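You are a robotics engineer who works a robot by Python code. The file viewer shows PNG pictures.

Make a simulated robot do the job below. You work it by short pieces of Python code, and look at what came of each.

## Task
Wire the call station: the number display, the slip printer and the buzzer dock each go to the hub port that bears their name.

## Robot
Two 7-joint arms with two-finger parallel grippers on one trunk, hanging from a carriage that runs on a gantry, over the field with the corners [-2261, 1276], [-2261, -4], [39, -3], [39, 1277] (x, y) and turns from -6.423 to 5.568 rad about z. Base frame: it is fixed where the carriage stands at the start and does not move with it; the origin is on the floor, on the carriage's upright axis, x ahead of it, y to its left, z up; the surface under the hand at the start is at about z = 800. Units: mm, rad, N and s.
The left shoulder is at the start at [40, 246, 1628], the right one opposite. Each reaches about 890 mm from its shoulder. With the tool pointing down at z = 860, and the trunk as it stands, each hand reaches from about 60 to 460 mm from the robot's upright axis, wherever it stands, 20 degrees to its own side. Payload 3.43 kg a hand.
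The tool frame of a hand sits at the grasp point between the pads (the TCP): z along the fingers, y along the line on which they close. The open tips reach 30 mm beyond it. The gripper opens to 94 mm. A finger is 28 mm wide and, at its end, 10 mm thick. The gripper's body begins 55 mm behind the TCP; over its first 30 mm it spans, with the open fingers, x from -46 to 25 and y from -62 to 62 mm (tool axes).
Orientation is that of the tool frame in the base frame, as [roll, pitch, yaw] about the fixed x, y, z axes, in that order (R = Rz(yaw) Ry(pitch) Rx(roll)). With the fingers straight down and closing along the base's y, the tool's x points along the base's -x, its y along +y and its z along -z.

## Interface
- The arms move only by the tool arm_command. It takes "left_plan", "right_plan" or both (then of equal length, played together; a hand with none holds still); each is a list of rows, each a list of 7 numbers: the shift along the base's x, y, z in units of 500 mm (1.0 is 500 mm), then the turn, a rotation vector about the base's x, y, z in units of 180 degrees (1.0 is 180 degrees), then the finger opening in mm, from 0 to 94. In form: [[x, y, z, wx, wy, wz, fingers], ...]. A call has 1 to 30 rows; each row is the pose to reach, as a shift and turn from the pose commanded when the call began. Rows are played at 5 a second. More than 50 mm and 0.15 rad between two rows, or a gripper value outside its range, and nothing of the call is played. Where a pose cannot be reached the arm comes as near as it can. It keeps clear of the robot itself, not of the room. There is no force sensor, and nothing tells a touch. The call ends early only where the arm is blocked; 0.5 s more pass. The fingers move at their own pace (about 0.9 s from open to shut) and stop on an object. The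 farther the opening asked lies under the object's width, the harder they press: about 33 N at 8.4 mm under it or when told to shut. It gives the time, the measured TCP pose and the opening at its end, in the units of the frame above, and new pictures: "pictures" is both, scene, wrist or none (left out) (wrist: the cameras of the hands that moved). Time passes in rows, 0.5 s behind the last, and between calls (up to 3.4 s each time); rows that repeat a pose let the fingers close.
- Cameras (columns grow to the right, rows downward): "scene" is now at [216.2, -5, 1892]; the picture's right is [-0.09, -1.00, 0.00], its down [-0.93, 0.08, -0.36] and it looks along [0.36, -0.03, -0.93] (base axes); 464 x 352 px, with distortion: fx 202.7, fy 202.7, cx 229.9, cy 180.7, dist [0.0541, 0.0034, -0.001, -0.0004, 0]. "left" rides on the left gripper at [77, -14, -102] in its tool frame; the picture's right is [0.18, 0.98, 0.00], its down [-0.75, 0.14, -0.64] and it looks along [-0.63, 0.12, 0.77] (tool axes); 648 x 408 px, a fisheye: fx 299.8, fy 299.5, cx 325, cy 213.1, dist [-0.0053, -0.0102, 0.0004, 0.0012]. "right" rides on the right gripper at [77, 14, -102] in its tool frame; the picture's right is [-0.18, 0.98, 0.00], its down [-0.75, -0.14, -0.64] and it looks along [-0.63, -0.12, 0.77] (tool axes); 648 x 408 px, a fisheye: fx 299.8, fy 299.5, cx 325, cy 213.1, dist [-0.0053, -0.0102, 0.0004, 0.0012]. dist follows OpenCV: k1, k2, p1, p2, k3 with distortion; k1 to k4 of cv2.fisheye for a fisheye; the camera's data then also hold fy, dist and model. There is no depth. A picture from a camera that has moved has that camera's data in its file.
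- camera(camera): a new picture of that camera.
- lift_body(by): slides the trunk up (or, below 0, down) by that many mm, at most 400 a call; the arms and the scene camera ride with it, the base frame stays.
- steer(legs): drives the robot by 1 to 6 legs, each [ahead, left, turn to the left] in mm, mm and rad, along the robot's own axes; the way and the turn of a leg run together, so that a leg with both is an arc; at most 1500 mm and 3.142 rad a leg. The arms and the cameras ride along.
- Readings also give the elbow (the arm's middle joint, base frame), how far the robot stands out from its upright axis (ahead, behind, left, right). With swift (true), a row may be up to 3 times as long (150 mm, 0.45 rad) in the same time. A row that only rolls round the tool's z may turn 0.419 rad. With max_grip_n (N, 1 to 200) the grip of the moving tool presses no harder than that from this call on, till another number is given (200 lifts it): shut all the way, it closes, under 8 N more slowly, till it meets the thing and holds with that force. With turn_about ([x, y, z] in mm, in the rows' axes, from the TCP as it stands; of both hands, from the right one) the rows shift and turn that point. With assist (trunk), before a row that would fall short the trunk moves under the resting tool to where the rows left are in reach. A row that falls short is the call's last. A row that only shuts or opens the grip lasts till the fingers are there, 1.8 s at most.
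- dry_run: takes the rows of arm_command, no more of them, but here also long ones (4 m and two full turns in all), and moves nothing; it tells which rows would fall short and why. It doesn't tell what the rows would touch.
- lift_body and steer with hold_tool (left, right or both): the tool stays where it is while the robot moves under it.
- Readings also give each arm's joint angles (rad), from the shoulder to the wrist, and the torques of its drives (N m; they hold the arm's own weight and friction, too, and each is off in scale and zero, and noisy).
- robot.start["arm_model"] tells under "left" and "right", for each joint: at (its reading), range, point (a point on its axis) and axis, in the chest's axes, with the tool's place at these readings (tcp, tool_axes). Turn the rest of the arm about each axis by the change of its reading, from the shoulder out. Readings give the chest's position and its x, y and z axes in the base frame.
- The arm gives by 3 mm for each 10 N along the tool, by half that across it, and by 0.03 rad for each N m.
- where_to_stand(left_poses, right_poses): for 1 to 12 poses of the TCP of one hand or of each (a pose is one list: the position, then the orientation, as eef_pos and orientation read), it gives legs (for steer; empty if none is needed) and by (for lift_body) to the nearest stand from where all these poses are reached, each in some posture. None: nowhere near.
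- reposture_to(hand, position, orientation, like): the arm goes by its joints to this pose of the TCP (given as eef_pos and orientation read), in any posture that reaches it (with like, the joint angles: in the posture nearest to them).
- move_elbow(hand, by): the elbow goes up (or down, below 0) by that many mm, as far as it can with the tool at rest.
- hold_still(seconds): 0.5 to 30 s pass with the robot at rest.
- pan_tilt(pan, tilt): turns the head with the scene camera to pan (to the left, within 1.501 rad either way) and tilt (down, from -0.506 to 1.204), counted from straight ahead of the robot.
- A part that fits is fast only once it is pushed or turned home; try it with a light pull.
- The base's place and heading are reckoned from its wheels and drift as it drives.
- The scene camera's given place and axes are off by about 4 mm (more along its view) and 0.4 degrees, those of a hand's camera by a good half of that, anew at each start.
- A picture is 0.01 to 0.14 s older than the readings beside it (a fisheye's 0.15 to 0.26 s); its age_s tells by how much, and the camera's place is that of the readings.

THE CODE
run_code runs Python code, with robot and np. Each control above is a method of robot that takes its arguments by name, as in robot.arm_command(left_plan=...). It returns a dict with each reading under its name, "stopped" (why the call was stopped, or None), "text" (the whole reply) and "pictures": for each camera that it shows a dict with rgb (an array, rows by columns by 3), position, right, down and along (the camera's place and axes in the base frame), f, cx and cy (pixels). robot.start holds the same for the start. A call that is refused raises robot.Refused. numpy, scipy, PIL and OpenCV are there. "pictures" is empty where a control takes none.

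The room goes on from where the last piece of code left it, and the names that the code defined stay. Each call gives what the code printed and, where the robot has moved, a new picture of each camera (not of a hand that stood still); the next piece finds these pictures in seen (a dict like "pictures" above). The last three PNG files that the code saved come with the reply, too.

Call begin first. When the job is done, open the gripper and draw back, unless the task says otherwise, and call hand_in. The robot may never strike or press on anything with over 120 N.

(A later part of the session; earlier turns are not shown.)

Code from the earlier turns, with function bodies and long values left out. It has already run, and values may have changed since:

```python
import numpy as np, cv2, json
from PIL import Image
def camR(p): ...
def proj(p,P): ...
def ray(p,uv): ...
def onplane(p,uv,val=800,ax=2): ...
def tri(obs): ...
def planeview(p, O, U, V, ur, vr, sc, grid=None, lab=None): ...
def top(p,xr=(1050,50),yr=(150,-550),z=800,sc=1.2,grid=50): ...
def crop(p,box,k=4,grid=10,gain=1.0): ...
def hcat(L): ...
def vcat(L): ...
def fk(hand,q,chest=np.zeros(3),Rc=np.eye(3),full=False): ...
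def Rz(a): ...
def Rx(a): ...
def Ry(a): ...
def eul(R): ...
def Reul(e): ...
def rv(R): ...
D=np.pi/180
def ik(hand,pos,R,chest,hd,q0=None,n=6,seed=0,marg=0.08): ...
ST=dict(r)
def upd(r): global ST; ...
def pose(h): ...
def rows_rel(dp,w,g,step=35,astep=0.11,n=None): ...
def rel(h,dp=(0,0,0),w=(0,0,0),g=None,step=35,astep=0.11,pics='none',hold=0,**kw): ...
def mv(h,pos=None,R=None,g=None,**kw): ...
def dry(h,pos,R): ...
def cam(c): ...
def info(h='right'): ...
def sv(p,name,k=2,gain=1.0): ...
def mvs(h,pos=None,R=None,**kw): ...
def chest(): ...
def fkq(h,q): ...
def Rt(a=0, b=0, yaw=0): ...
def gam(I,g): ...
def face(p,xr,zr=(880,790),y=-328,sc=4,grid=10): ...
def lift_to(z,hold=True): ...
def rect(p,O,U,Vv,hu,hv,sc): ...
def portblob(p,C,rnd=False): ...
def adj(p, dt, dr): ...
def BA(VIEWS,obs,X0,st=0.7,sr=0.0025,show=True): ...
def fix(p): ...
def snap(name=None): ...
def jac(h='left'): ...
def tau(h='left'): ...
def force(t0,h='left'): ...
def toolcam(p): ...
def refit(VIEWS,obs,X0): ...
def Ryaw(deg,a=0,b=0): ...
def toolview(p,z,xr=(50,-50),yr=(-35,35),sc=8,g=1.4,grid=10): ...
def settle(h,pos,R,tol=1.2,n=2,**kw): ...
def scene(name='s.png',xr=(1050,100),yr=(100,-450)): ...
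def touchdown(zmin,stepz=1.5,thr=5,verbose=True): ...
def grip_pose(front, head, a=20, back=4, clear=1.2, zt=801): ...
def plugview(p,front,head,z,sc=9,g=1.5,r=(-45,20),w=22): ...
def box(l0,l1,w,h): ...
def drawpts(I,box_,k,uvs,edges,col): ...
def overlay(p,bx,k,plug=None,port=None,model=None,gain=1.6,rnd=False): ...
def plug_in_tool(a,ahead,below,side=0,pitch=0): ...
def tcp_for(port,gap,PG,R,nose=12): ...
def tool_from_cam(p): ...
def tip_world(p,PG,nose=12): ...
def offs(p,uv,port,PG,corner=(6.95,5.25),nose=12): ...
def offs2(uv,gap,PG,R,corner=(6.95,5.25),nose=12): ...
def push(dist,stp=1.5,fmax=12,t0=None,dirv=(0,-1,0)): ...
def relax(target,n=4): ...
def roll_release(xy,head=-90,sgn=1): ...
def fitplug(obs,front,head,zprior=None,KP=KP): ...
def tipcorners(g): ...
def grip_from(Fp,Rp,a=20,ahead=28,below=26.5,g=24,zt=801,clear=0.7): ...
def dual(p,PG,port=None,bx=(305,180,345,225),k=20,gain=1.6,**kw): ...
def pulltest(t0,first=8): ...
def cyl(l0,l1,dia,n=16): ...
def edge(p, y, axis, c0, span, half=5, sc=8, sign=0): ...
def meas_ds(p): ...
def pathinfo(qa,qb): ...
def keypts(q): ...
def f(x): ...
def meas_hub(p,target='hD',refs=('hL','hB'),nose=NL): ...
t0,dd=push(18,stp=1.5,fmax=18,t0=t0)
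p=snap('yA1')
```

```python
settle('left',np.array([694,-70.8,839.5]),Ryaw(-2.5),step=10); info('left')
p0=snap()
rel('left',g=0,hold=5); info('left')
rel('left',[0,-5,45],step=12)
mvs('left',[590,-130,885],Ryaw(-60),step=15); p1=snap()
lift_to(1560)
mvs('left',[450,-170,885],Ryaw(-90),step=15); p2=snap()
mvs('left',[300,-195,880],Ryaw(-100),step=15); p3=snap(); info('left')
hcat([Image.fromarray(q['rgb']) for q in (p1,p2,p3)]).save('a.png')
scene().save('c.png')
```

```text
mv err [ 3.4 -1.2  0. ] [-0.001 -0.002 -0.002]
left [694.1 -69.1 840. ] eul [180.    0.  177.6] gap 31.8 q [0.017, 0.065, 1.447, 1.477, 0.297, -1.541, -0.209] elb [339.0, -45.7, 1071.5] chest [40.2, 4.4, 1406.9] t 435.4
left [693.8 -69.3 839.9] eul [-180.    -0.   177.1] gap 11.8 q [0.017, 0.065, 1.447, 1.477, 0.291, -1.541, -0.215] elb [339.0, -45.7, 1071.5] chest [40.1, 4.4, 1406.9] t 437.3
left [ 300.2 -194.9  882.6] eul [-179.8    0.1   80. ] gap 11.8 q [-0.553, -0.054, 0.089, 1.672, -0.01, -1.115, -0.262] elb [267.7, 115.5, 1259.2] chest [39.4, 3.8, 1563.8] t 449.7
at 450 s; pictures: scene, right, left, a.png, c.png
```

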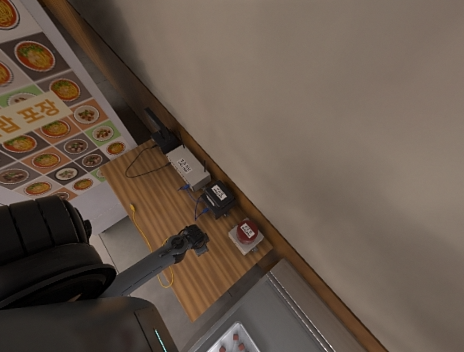

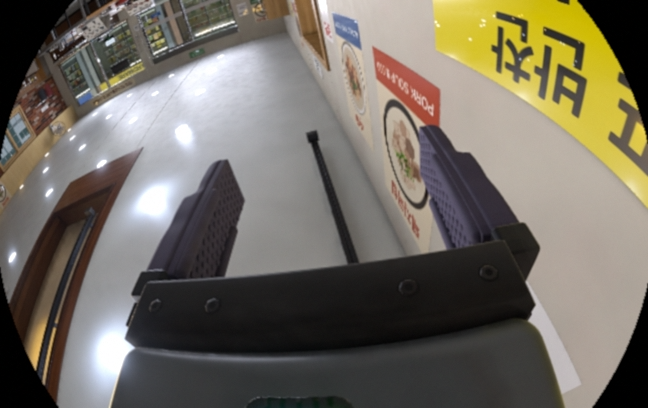

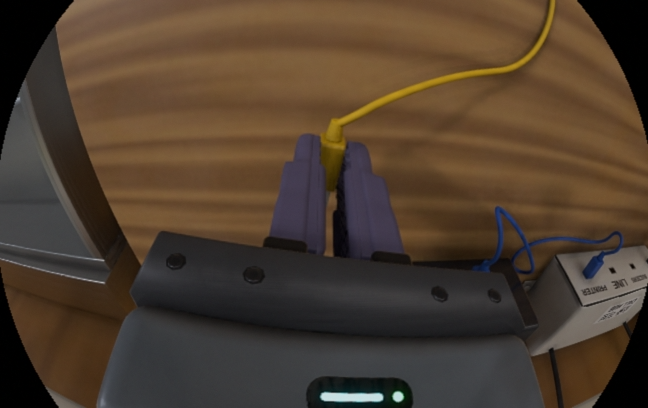

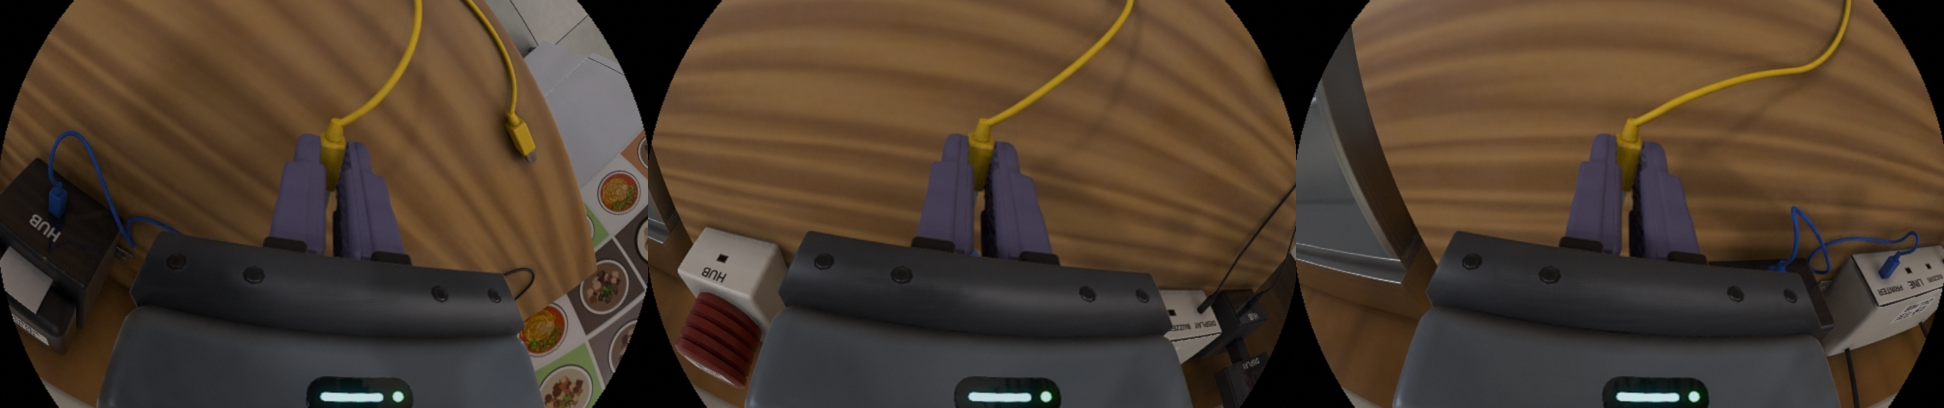

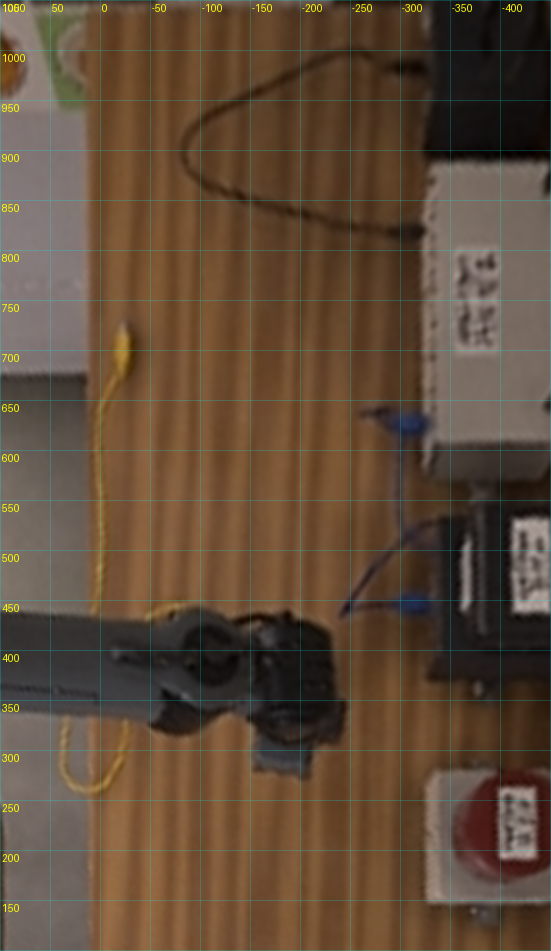

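```python
roll_release((305,-195),-100).save('a.png')
mvs('left',[335,-200,872],Ryaw(-100),g=50,astep=0.09,hold=1); info('left')
p=snap('yA2')
gam(top(p,(385,295),(-150,-250),z=813,sc=8,grid=10),1.3).save('b.png')
```

```text
mv err [ 1.8 -1.2  2.5] [-0.003  0.002  0.001]
left [ 303.5 -195.5  836.3] eul [125.   -0.2  80.4] gap 11.8 q [-0.002, -0.166, -0.801, 0.384, 1.306, -0.735, -0.159] elb [207.4, -60.2, 1231.8] chest [39.4, 3.9, 1564.4] t 455.0
0 [305.0, -195.6, 834.6] [0. 0. 0.] 0.0
1 [305.6, -196.4, 832.5] [-0.7 -0.2  0.1] -0.6
2 [304.6, -196.1, 830.6] [ 0.2 -0.1 -0.2] -1.0
3 [304.5, -195.6, 830.5] [-0.7 -2.2 -3.4] 0.4
4 [304.4, -195.6, 830.4] [-1.5 -2.7 -6.8] 1.8
left [ 282.  -193.9  833.1] eul [125.    0.1  80.6] gap 17.7 q [0.028, -0.148, -1.105, 0.342, 1.229, -1.011, 0.044] elb [207.0, -62.3, 1231.6] chest [39.4, 3.8, 1564.2] t 460.8
left [ 336.  -200.3  873.9] eul [-179.7   -0.3   80. ] gap 49.8 q [-0.518, 0.115, 0.094, 1.606, -0.323, -1.079, 0.091] elb [328.5, 102.2, 1256.3] chest [39.3, 4.5, 1562.3] t 464.6
at 465 s; pictures: scene, left, a.png, b.png
```

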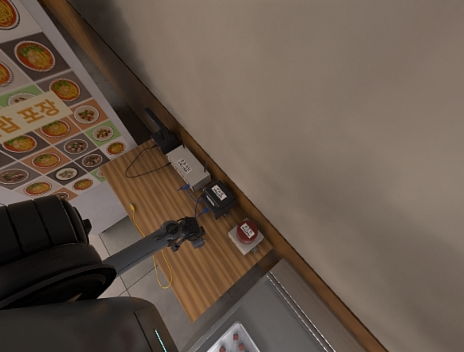

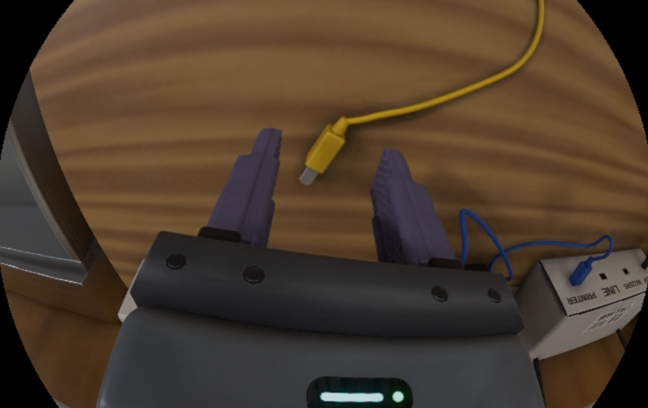

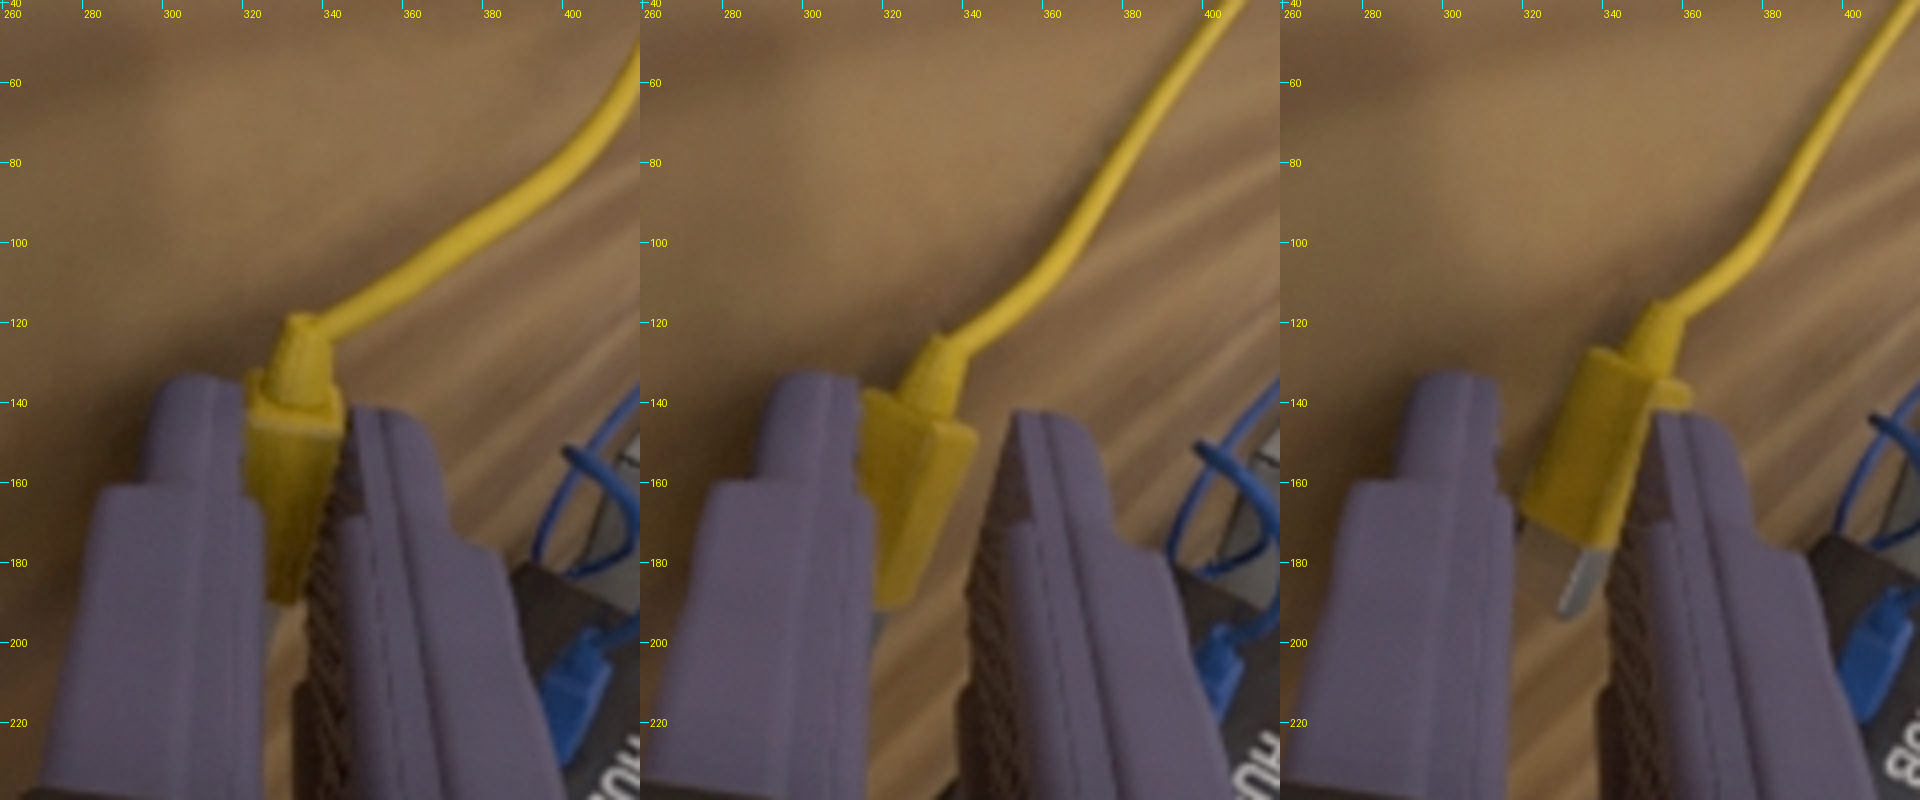

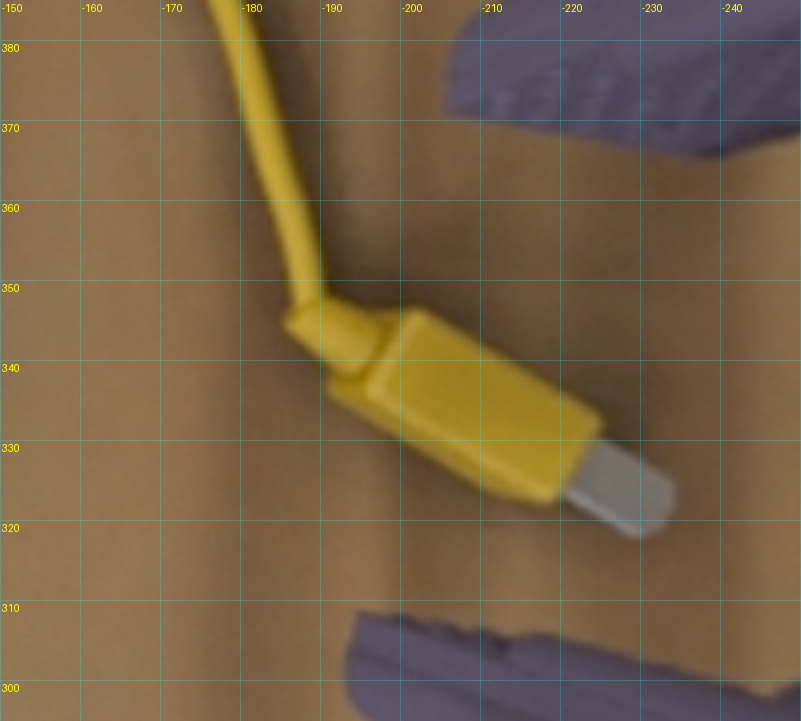

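```python
p0_,R0_=pose('left')
rows=rows_rel([0,-10,0],[0,0,160*D],34,n=10)
print(robot.dry_run(left_plan=rows)['text'])
mv('left',[334,-210,872],Ryaw(-20),g=32); rel('left',w=[0,0,79*D],hold=1); info('left')
p=snap('yA3')
gam(top(p,(385,295),(-160,-260),z=815,sc=8,grid=10),1.3).save('b.png')
```

```text
every row is in reach
left [ 335.4 -209.7  869.6] eul [ 179.7    0.2 -120.7] gap 31.6 q [-0.447, -0.197, 0.302, 1.593, 0.089, -1.114, 2.173] elb [228.0, 84.6, 1250.9] chest [39.2, 4.4, 1562.2] t 470.8
at 471 s; pictures: scene, left, b.png
```

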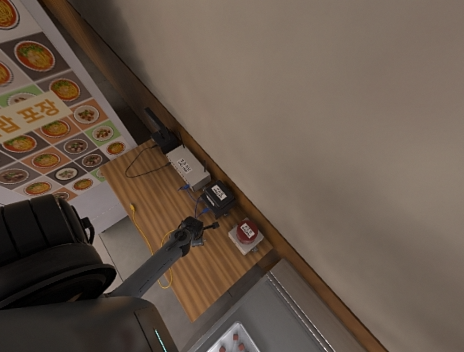

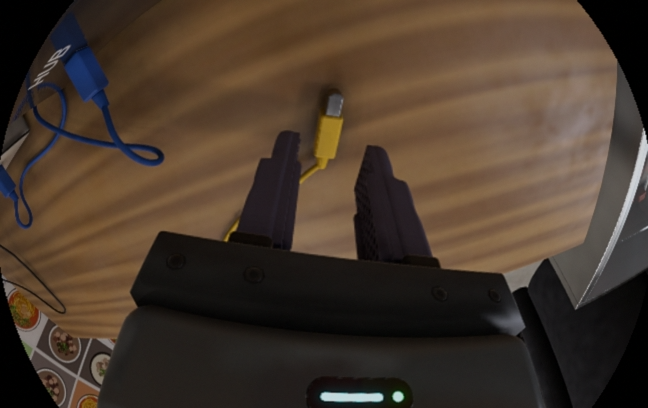

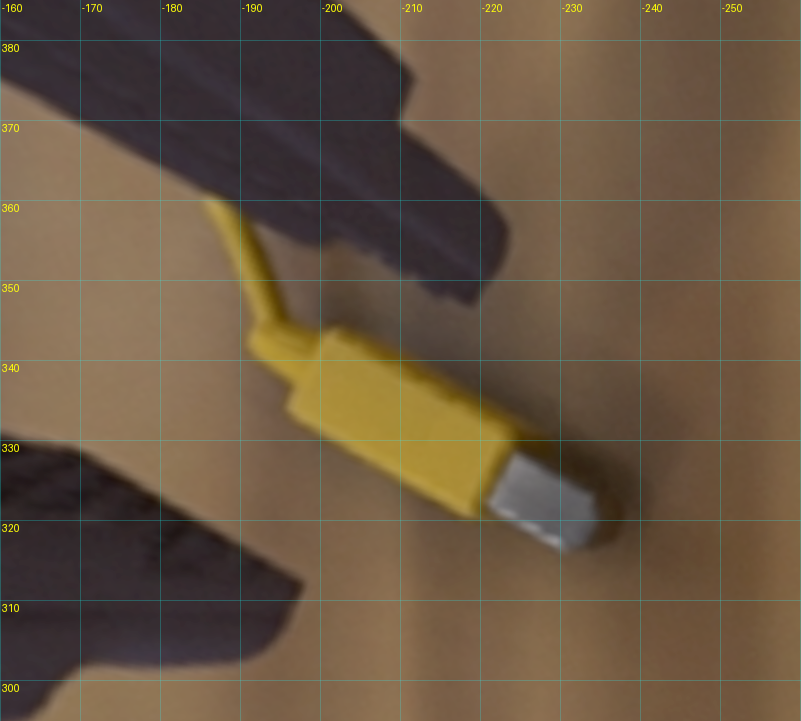

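```python
settle('left',np.array([332.7,-210,839.5]),Ryaw(59.5),step=10); info('left')
rel('left',g=0,hold=5); info('left')
rel('left',[0,10,55],step=12)
ps=[]
for k in range(3):
    rel('left',w=[0,0,-90*D]); ps.append(snap()); info('left')
hcat([Image.fromarray(q['rgb']) for q in ps]).save('a.png')
for hd in (-50,-60,-70,-80,-90):
    print(hd,dry('left',[320,-190,840],Ryaw(hd+180,0,-55))[:200])
```

```text
left [ 332.1 -208.9  839.7] eul [-179.9   -0.2 -120.4] gap 31.6 q [-0.4, -0.197, 0.325, 1.468, 0.084, -1.021, 2.169] elb [229.1, 65.2, 1244.9] chest [39.2, 4.6, 1562.2] t 472.5
left [ 332.1 -209.1  839.8] eul [-179.9   -0.4 -120.4] gap 11.7 q [-0.4, -0.197, 0.325, 1.468, 0.082, -1.021, 2.169] elb [229.1, 65.2, 1244.9] chest [39.3, 4.5, 1562.2] t 474.4
left [ 332.1 -200.3  893.8] eul [179.7  -0.4 149.4] gap 11.7 q [-0.531, 0.253, 0.005, 1.681, -0.508, -1.093, 1.623] elb [369.1, 100.4, 1261.7] chest [39.3, 4.1, 1561.8] t 479.5
left [ 332.1 -200.5  893.9] eul [179.9  -0.3  59.7] gap 11.7 q [-0.325, 0.702, -0.504, 1.667, -0.651, -0.894, 0.771] elb [493.6, 23.5, 1298.2] chest [40.0, 4.5, 1563.9] t 482.8
left [ 332.8 -200.7  895.6] eul [179.8  -0.2 -30.5] gap 11.7 q [-0.005, 0.902, -1.009, 1.677, -0.599, -0.757, -0.461] elb [533.5, -53.3, 1334.3] chest [40.0, 4.5, 1563.9] t 486.1
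-50 every row is in reach
-60 every row is in reach
-70 every row is in reach
-80 every row is in reach
-90 every row is in reach
at 486 s; pictures: scene, left, a.png
```

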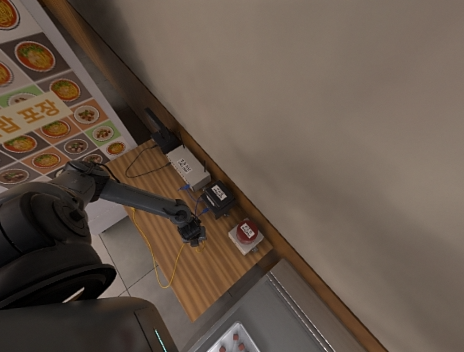

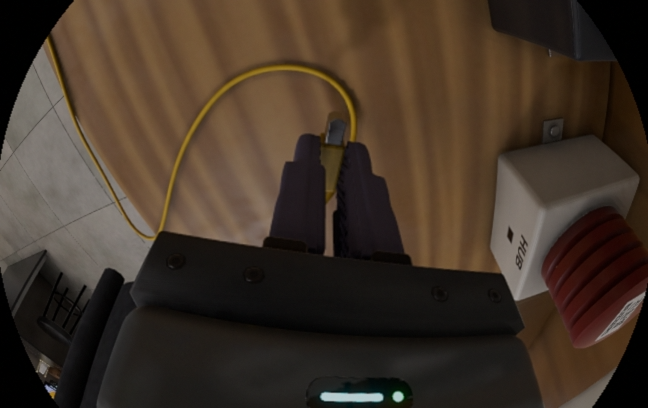

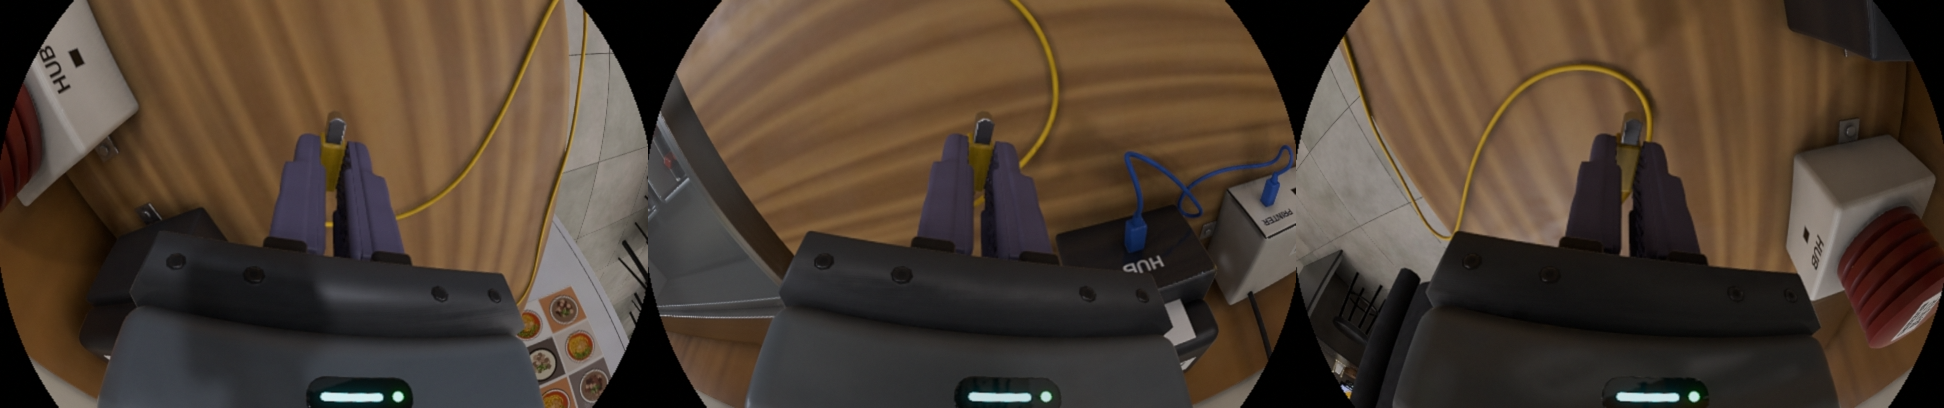

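```python
mvs('left',[330,-200,885],Ryaw(90),astep=0.09); info('left')
pa=snap()
Rr2=Ryaw(90,0,-55); print(Rr2[:,2])
mvs('left',[310,-200,865],Rr2,astep=0.08); info('left')
pb=snap()
hcat([Image.fromarray(q['rgb']) for q in (pa,pb)]).save('a.png')
scene().save('c.png')
```

```text
left [ 328.5 -199.3  883.7] eul [-179.7   -0.2  -89.8] gap 11.7 q [0.201, 0.916, -1.309, 1.637, -0.536, -0.7, -1.372] elb [535.8, -91.8, 1338.7] chest [40.0, 4.5, 1563.9] t 488.9
[ 0.819 -0.    -0.574]
left [ 311.4 -201.2  866.2] eul [-125.2    0.4  -90.3] gap 11.7 q [0.187, 0.291, -1.206, 1.005, -0.838, -1.73, -1.182] elb [353.7, -106.6, 1239.8] chest [40.2, 4.5, 1563.9] t 491.7
at 492 s; pictures: scene, left, a.png, c.png
```

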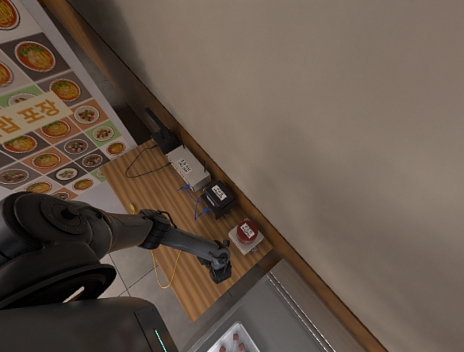

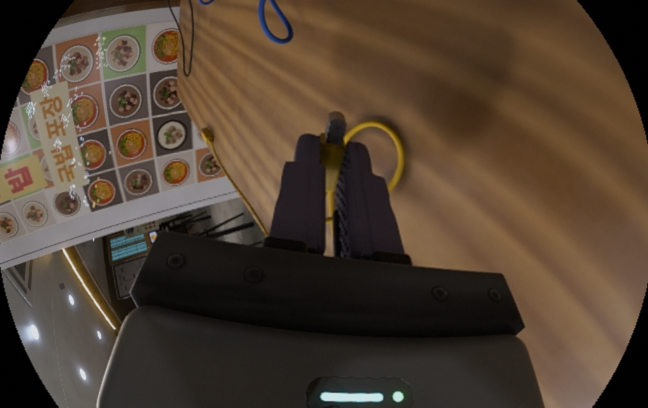

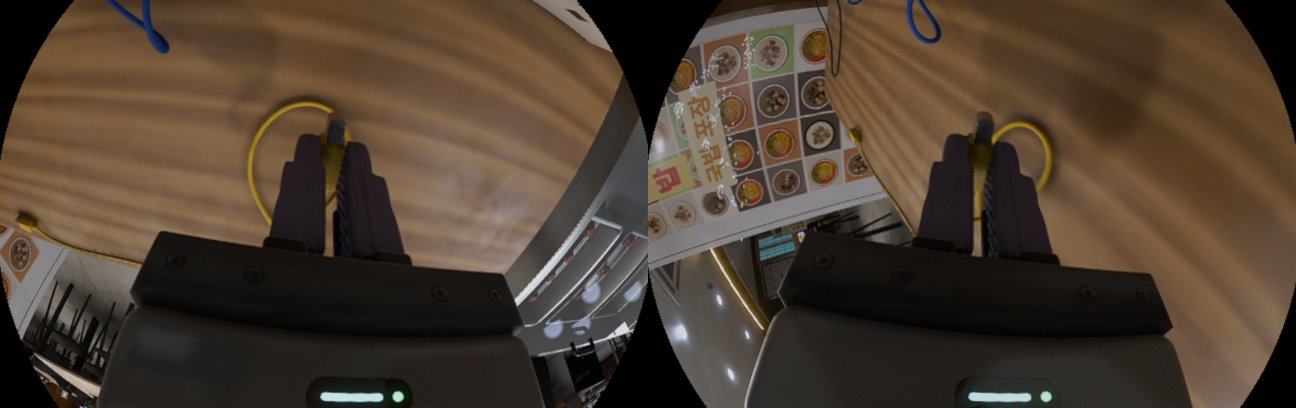

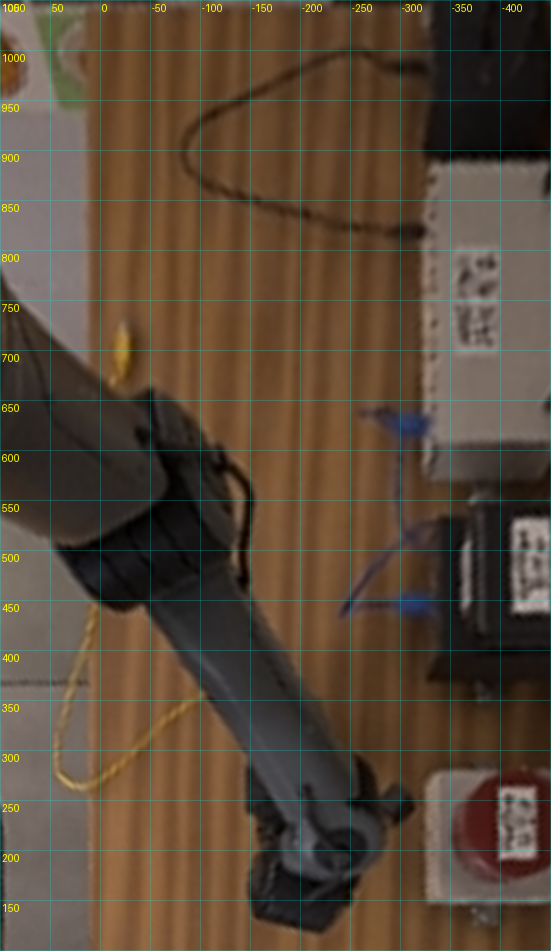

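```python
for uv in ((345,137),(360,125),(378,122),(396,135),(403,160),(393,185),(330,217)): print(uv,onplane(pb,uv,803).round())
print('plug',pose('left')[0]+pose('left')[1][:,2]*31)
crop(pb,(260,90,440,250),6,20,1.5).save('a.png')
```

```text
(345, 137) [ 373. -189.  803.]
(360, 125) [ 362. -204.  803.]
(378, 122) [ 348. -213.  803.]
(396, 135) [ 332. -212.  803.]
(403, 160) [ 321. -201.  803.]
(393, 185) [ 322. -183.  803.]
(330, 217) [ 368. -118.  803.]
plug [ 336.735 -201.207  848.335]
at 492 s; pictures: a.png
```

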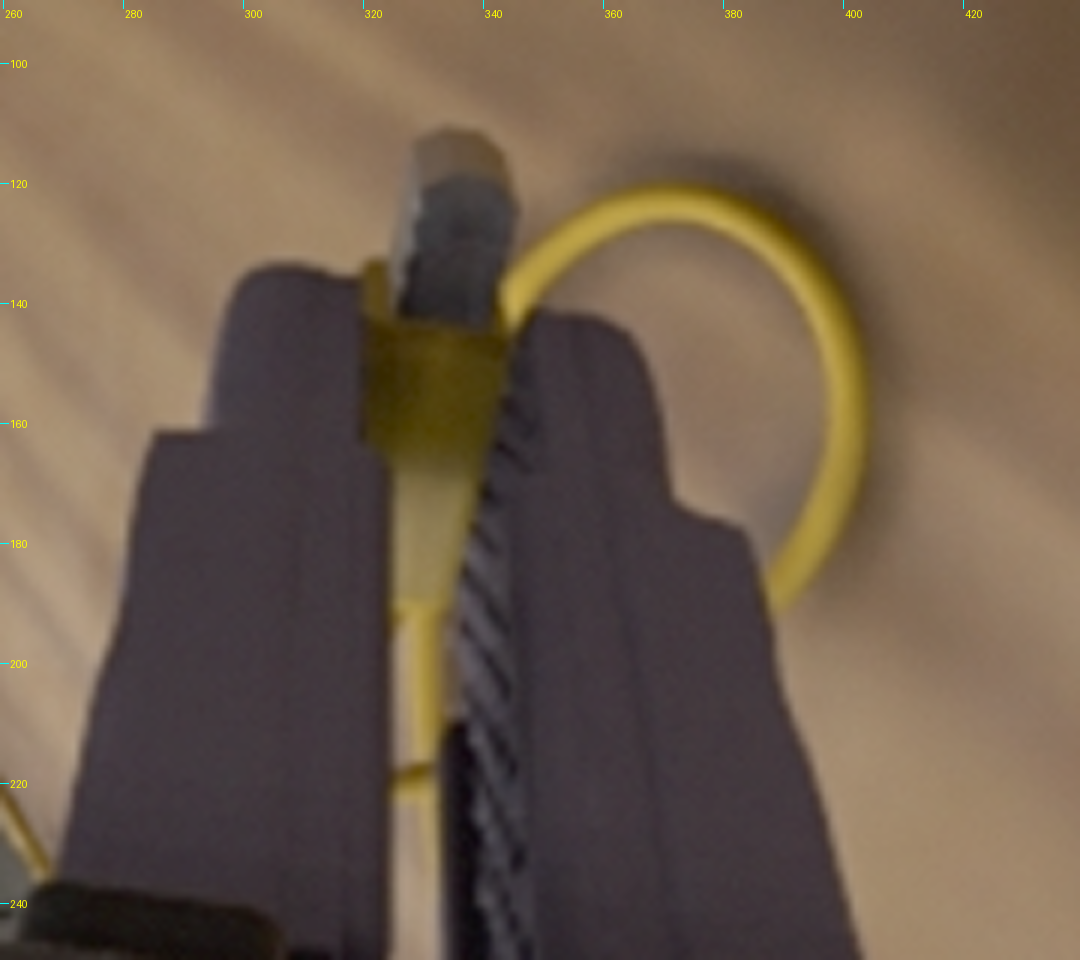

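```python
print(dry('left',[240,-197,832],Rr2))
mvs('left',[245,-197,850],Rr2,step=10); info('left')
pb=snap(); crop(pb,(200,70,460,260),5,20,1.5).save('a.png')
```

```text
every row is in reach
left [ 244.  -196.7  849.4] eul [-124.8    0.1  -89.6] gap 11.7 q [0.232, 0.082, -1.292, 0.757, -0.728, -1.688, -1.206] elb [280.4, -123.2, 1231.7] chest [40.0, 4.5, 1563.9] t 493.6
at 494 s; pictures: scene, left, a.png
```

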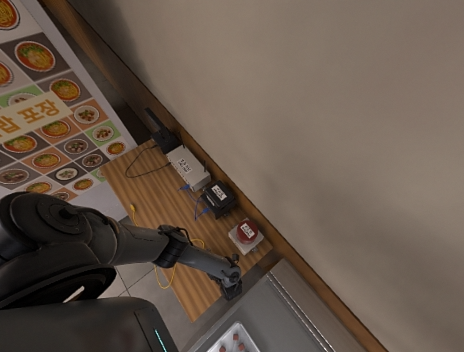

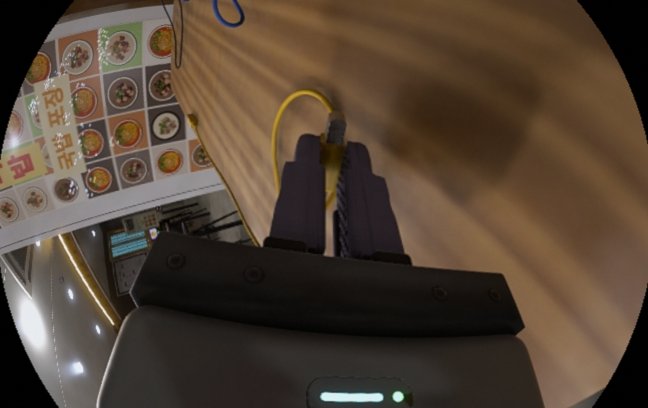

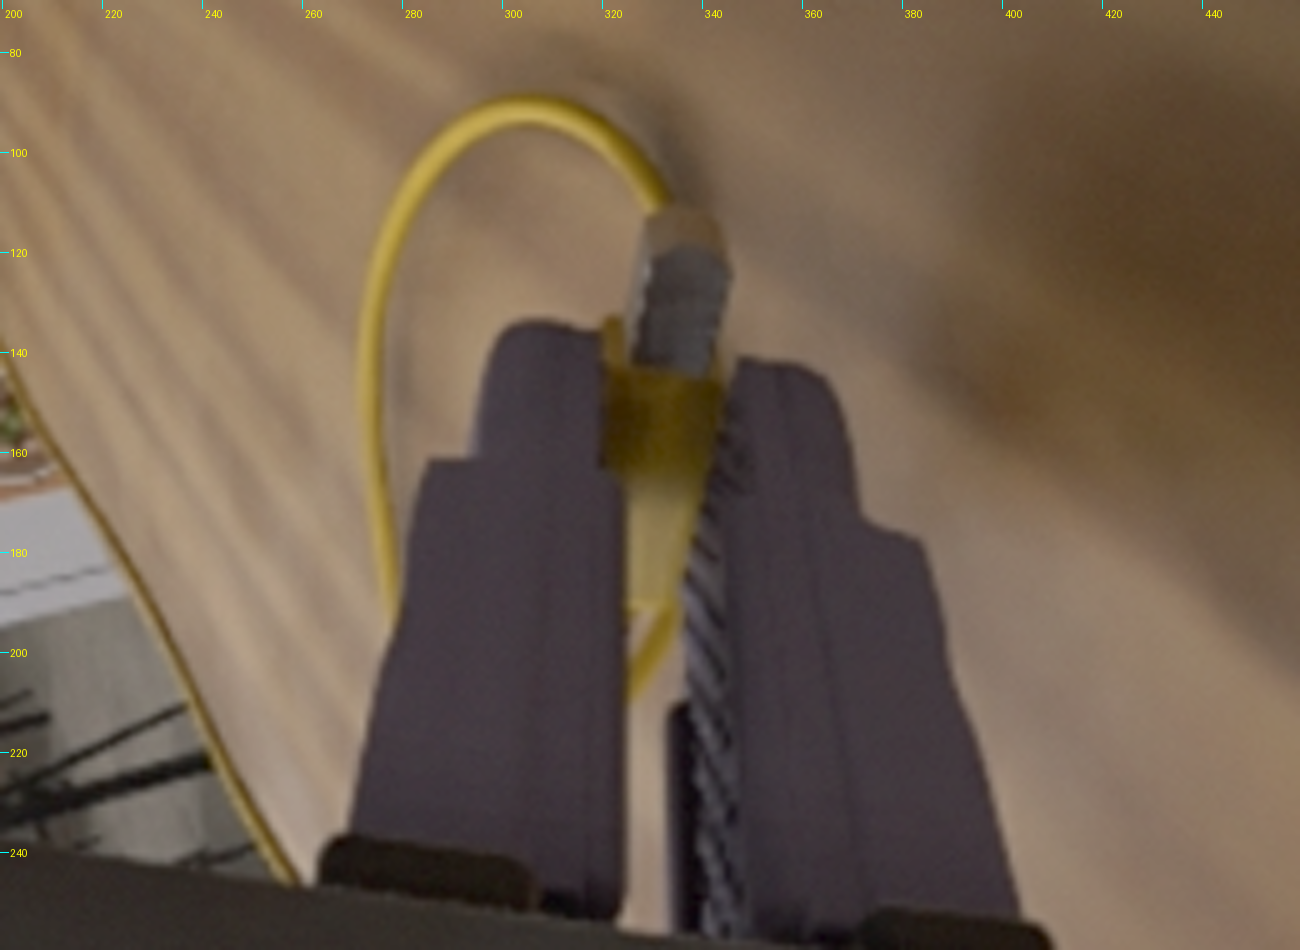

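```python
def roll_release2(head,sgn):
    Rr=Ryaw(head,0,55*sgn); p0=pose('left')[0]
    settle('left',np.array([p0[0],p0[1],837.]),Rr,step=8); info('left')
    lag=touchdown(824)
    p1=snap(); Rn=pose('left')[1]
    rel('left',np.array([0,0,max(lag,0)*0.8])+Rn[:,1]*2.5*sgn,g=17.5,hold=4)
    p2=snap()
    h=Rn[:,2].copy(); h[2]=0; h/=np.linalg.norm(h)
    rel('left',-h*22+[0,0,1],step=3); info('left')
    p3=snap()
    rel('left',-h*4+[0,0,40],step=15)
    return hcat([crop(q,(260,40,420,240),4,20,1.3) for q in (p1,p2,p3)])
roll_release2(90,-1).save('a.png')
mvs('left',[265,-195,885],Ryaw(90),g=50,astep=0.09,hold=1); info('left')
p=snap('yA4')
gam(top(p,(340,230),(-140,-250),z=813,sc=7,grid=10),1.3).save('b.png')
```

```text
left [ 242.9 -196.7  838.1] eul [-125.1   -0.3  -90.1] gap 11.7 q [0.255, 0.047, -1.356, 0.672, -0.679, -1.614, -1.223] elb [270.1, -131.4, 1235.4] chest [40.0, 4.5, 1563.9] t 494.9
0 [246.5, -196.8, 836.7] [0. 0. 0.] 0.0
1 [245.0, -198.4, 835.0] [ 1.1 -0.2 -0.6] -0.2
2 [244.2, -197.0, 833.1] [0.6 1.1 0.3] -0.6
3 [244.8, -196.9, 832.1] [0.8 0.  0. ] -0.1
4 [245.9, -195.8, 830.1] [-0.4  1.1 -3.8] -0.6
5 [245.8, -195.8, 830.0] [-0.4 -1.2 -9.1] 0.8
left [ 228.3 -197.   832.2] eul [-124.3    0.   -90. ] gap 17.1 q [0.271, -0.042, -1.388, 0.538, -0.614, -1.576, -1.272] elb [243.4, -133.6, 1237.6] chest [40.5, 4.5, 1563.9] t 501.9
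left [ 264.9 -195.5  884.9] eul [-179.9   -0.2  -89.8] gap 50.0 q [0.232, 0.801, -1.353, 1.655, -0.578, -0.815, -1.285] elb [506.0, -101.6, 1314.4] chest [40.0, 4.5, 1563.9] t 505.9
at 506 s; pictures: scene, left, a.png, b.png
```

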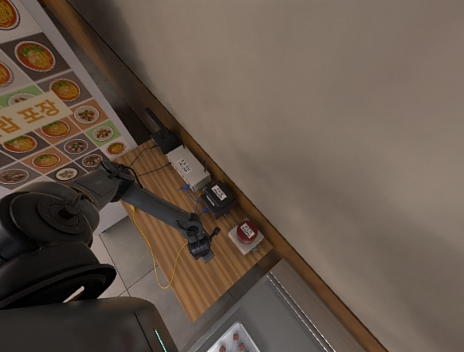

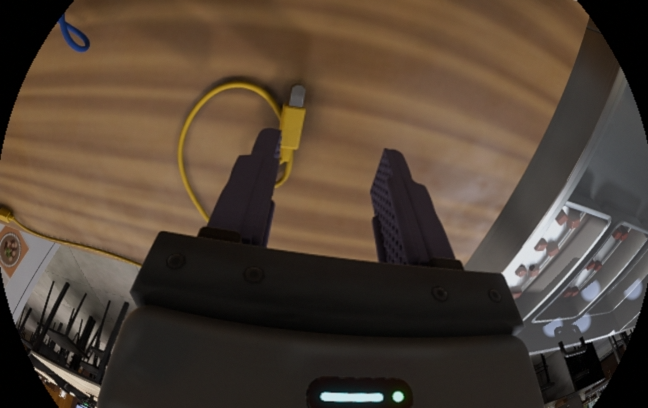

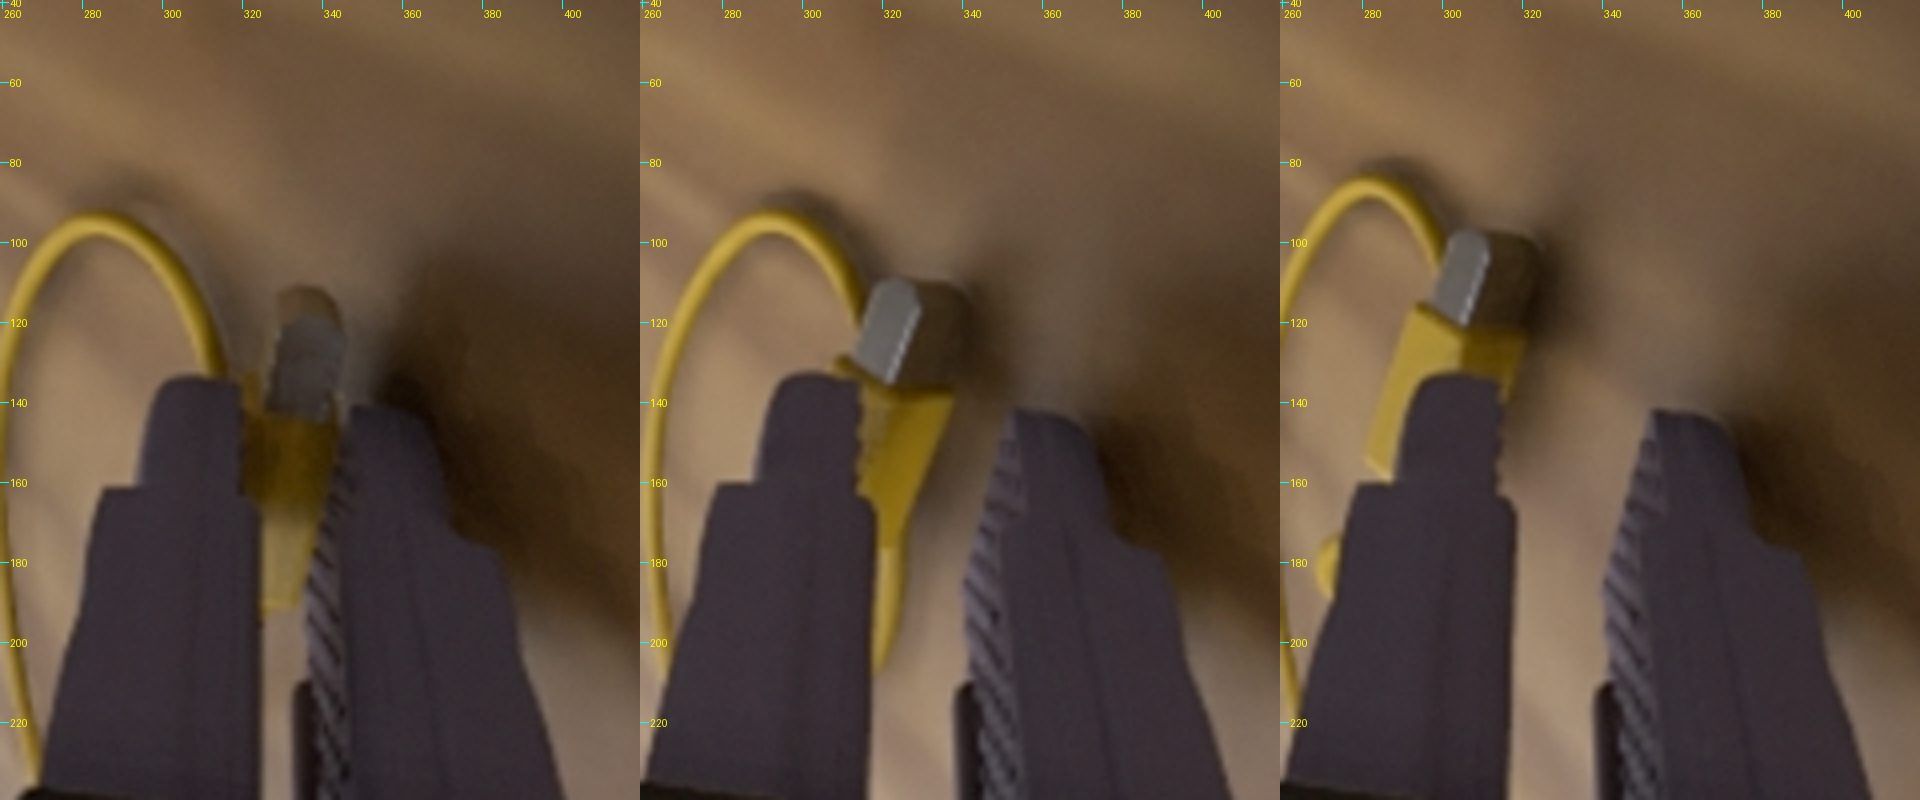

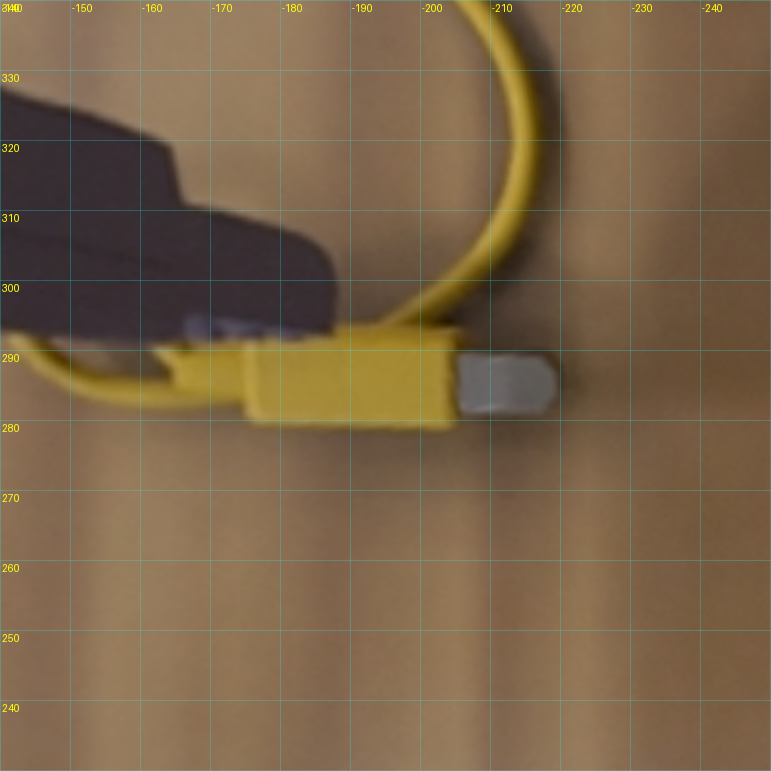

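```python
settle('left',np.array([286,-193,866.]),Ryaw(90),g=28,step=10); p=snap()
A=toolview(p,ST['left_eef_pos'][2]-816)
settle('left',np.array([286,-193,840.5]),Ryaw(90),step=8); info('left'); p1=snap()
rel('left',g=0,hold=5); info('left')
rel('left',[20,10,55],step=12)
ps=[]
for k in range(3):
    rel('left',w=[0,0,90*D]); ps.append(snap()); info('left')
hcat([Image.fromarray(q['rgb']) for q in ps]).save('a.png'); hcat([A,toolview(p1,24)]).save('b.png')
```

```text
left [ 287.2 -190.6  841. ] eul [-180.    -0.2  -89.8] gap 27.8 q [0.225, 0.761, -1.398, 1.48, -0.452, -0.705, -1.391] elb [496.8, -103.6, 1304.4] chest [40.1, 4.5, 1563.9] t 509.8
left [ 287.  -190.7  841.1] eul [-180.    -0.2  -89.8] gap 11.6 q [0.225, 0.761, -1.398, 1.48, -0.454, -0.703, -1.391] elb [496.8, -103.6, 1304.4] chest [39.9, 4.5, 1563.9] t 511.5
left [ 306.5 -182.5  895.8] eul [-180.     0.3   -0.1] gap 11.6 q [-0.117, 0.841, -0.906, 1.709, -0.579, -0.838, -0.002] elb [521.3, -25.8, 1318.5] chest [39.9, 4.5, 1563.9] t 516.6
left [ 306.5 -183.3  895.3] eul [180.    0.4  89.9] gap 11.6 q [-0.459, 0.562, -0.37, 1.714, -0.532, -0.984, 1.061] elb [458.6, 64.5, 1288.3] chest [39.9, 4.5, 1563.9] t 519.9
left [ 305.4 -181.5  894.5] eul [-179.9    0.1 -179.9] gap 11.6 q [-0.611, 0.061, 0.037, 1.738, -0.159, -1.122, 1.726] elb [311.0, 131.4, 1269.7] chest [39.9, 4.5, 1563.8] t 523.3
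at 523 s; pictures: scene, left, a.png, b.png
```

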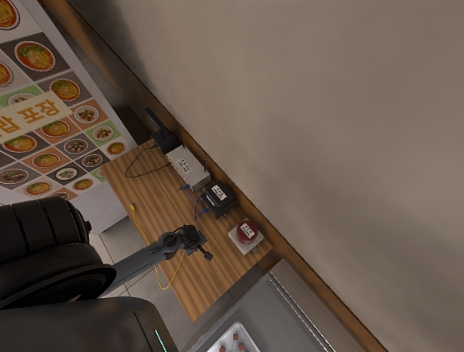

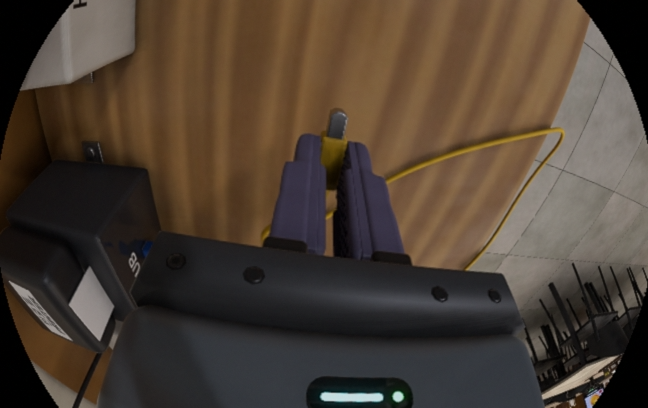

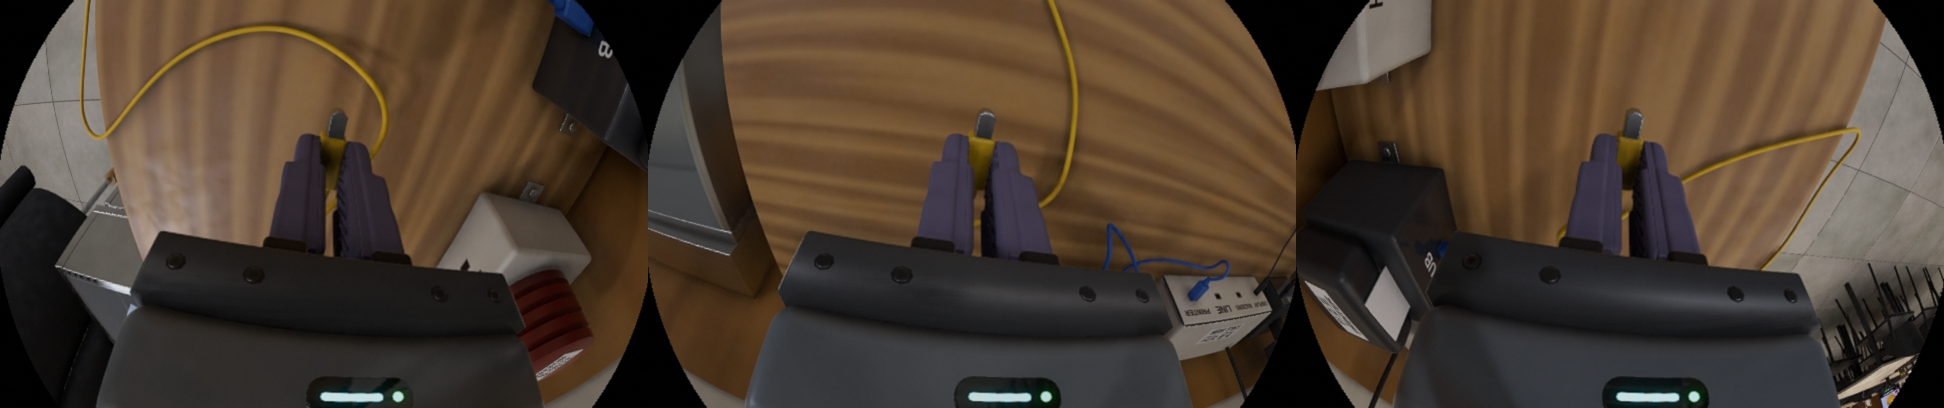

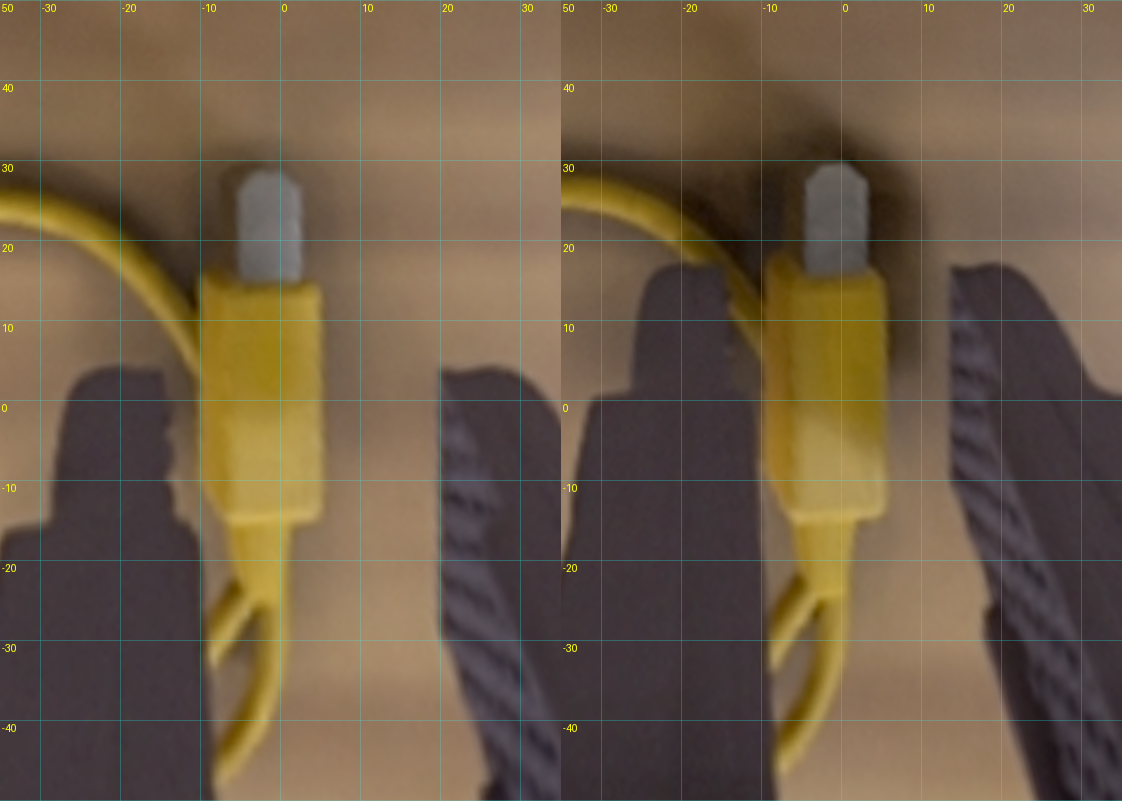

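```python
mvs('left',[260,-190,860],Ryaw(0),step=12)
settle('left',np.array([255,-190,842.]),Ryaw(0),step=8)
rel('left',g=30,hold=4); rel('left',[0,0,45],step=12)
rel('left',w=[0,0,-90*D]); rel('left',w=[0,0,-90*D]); info('left')
mvs('left',[258,-190,868],Ryaw(180),g=36,hold=1); info('left')
p=snap('yA5')
gam(top(p,(310,210),(-140,-240),z=815,sc=7,grid=10),1.3).save('b.png')
```

```text
left [ 254.4 -191.6  886.6] eul [179.7  -0.2  -0.4] gap 29.9 q [0.024, 0.749, -1.084, 1.667, -0.574, -0.908, 0.093] elb [495.6, -57.9, 1298.0] chest [39.2, 4.0, 1563.1] t 535.5
left [ 258.5 -189.7  868.6] eul [180.    0.2  -0.1] gap 35.8 q [0.028, 0.73, -1.101, 1.595, -0.527, -0.859, 0.054] elb [488.2, -58.8, 1295.0] chest [39.2, 4.0, 1563.2] t 536.2
at 536 s; pictures: scene, left, b.png
```

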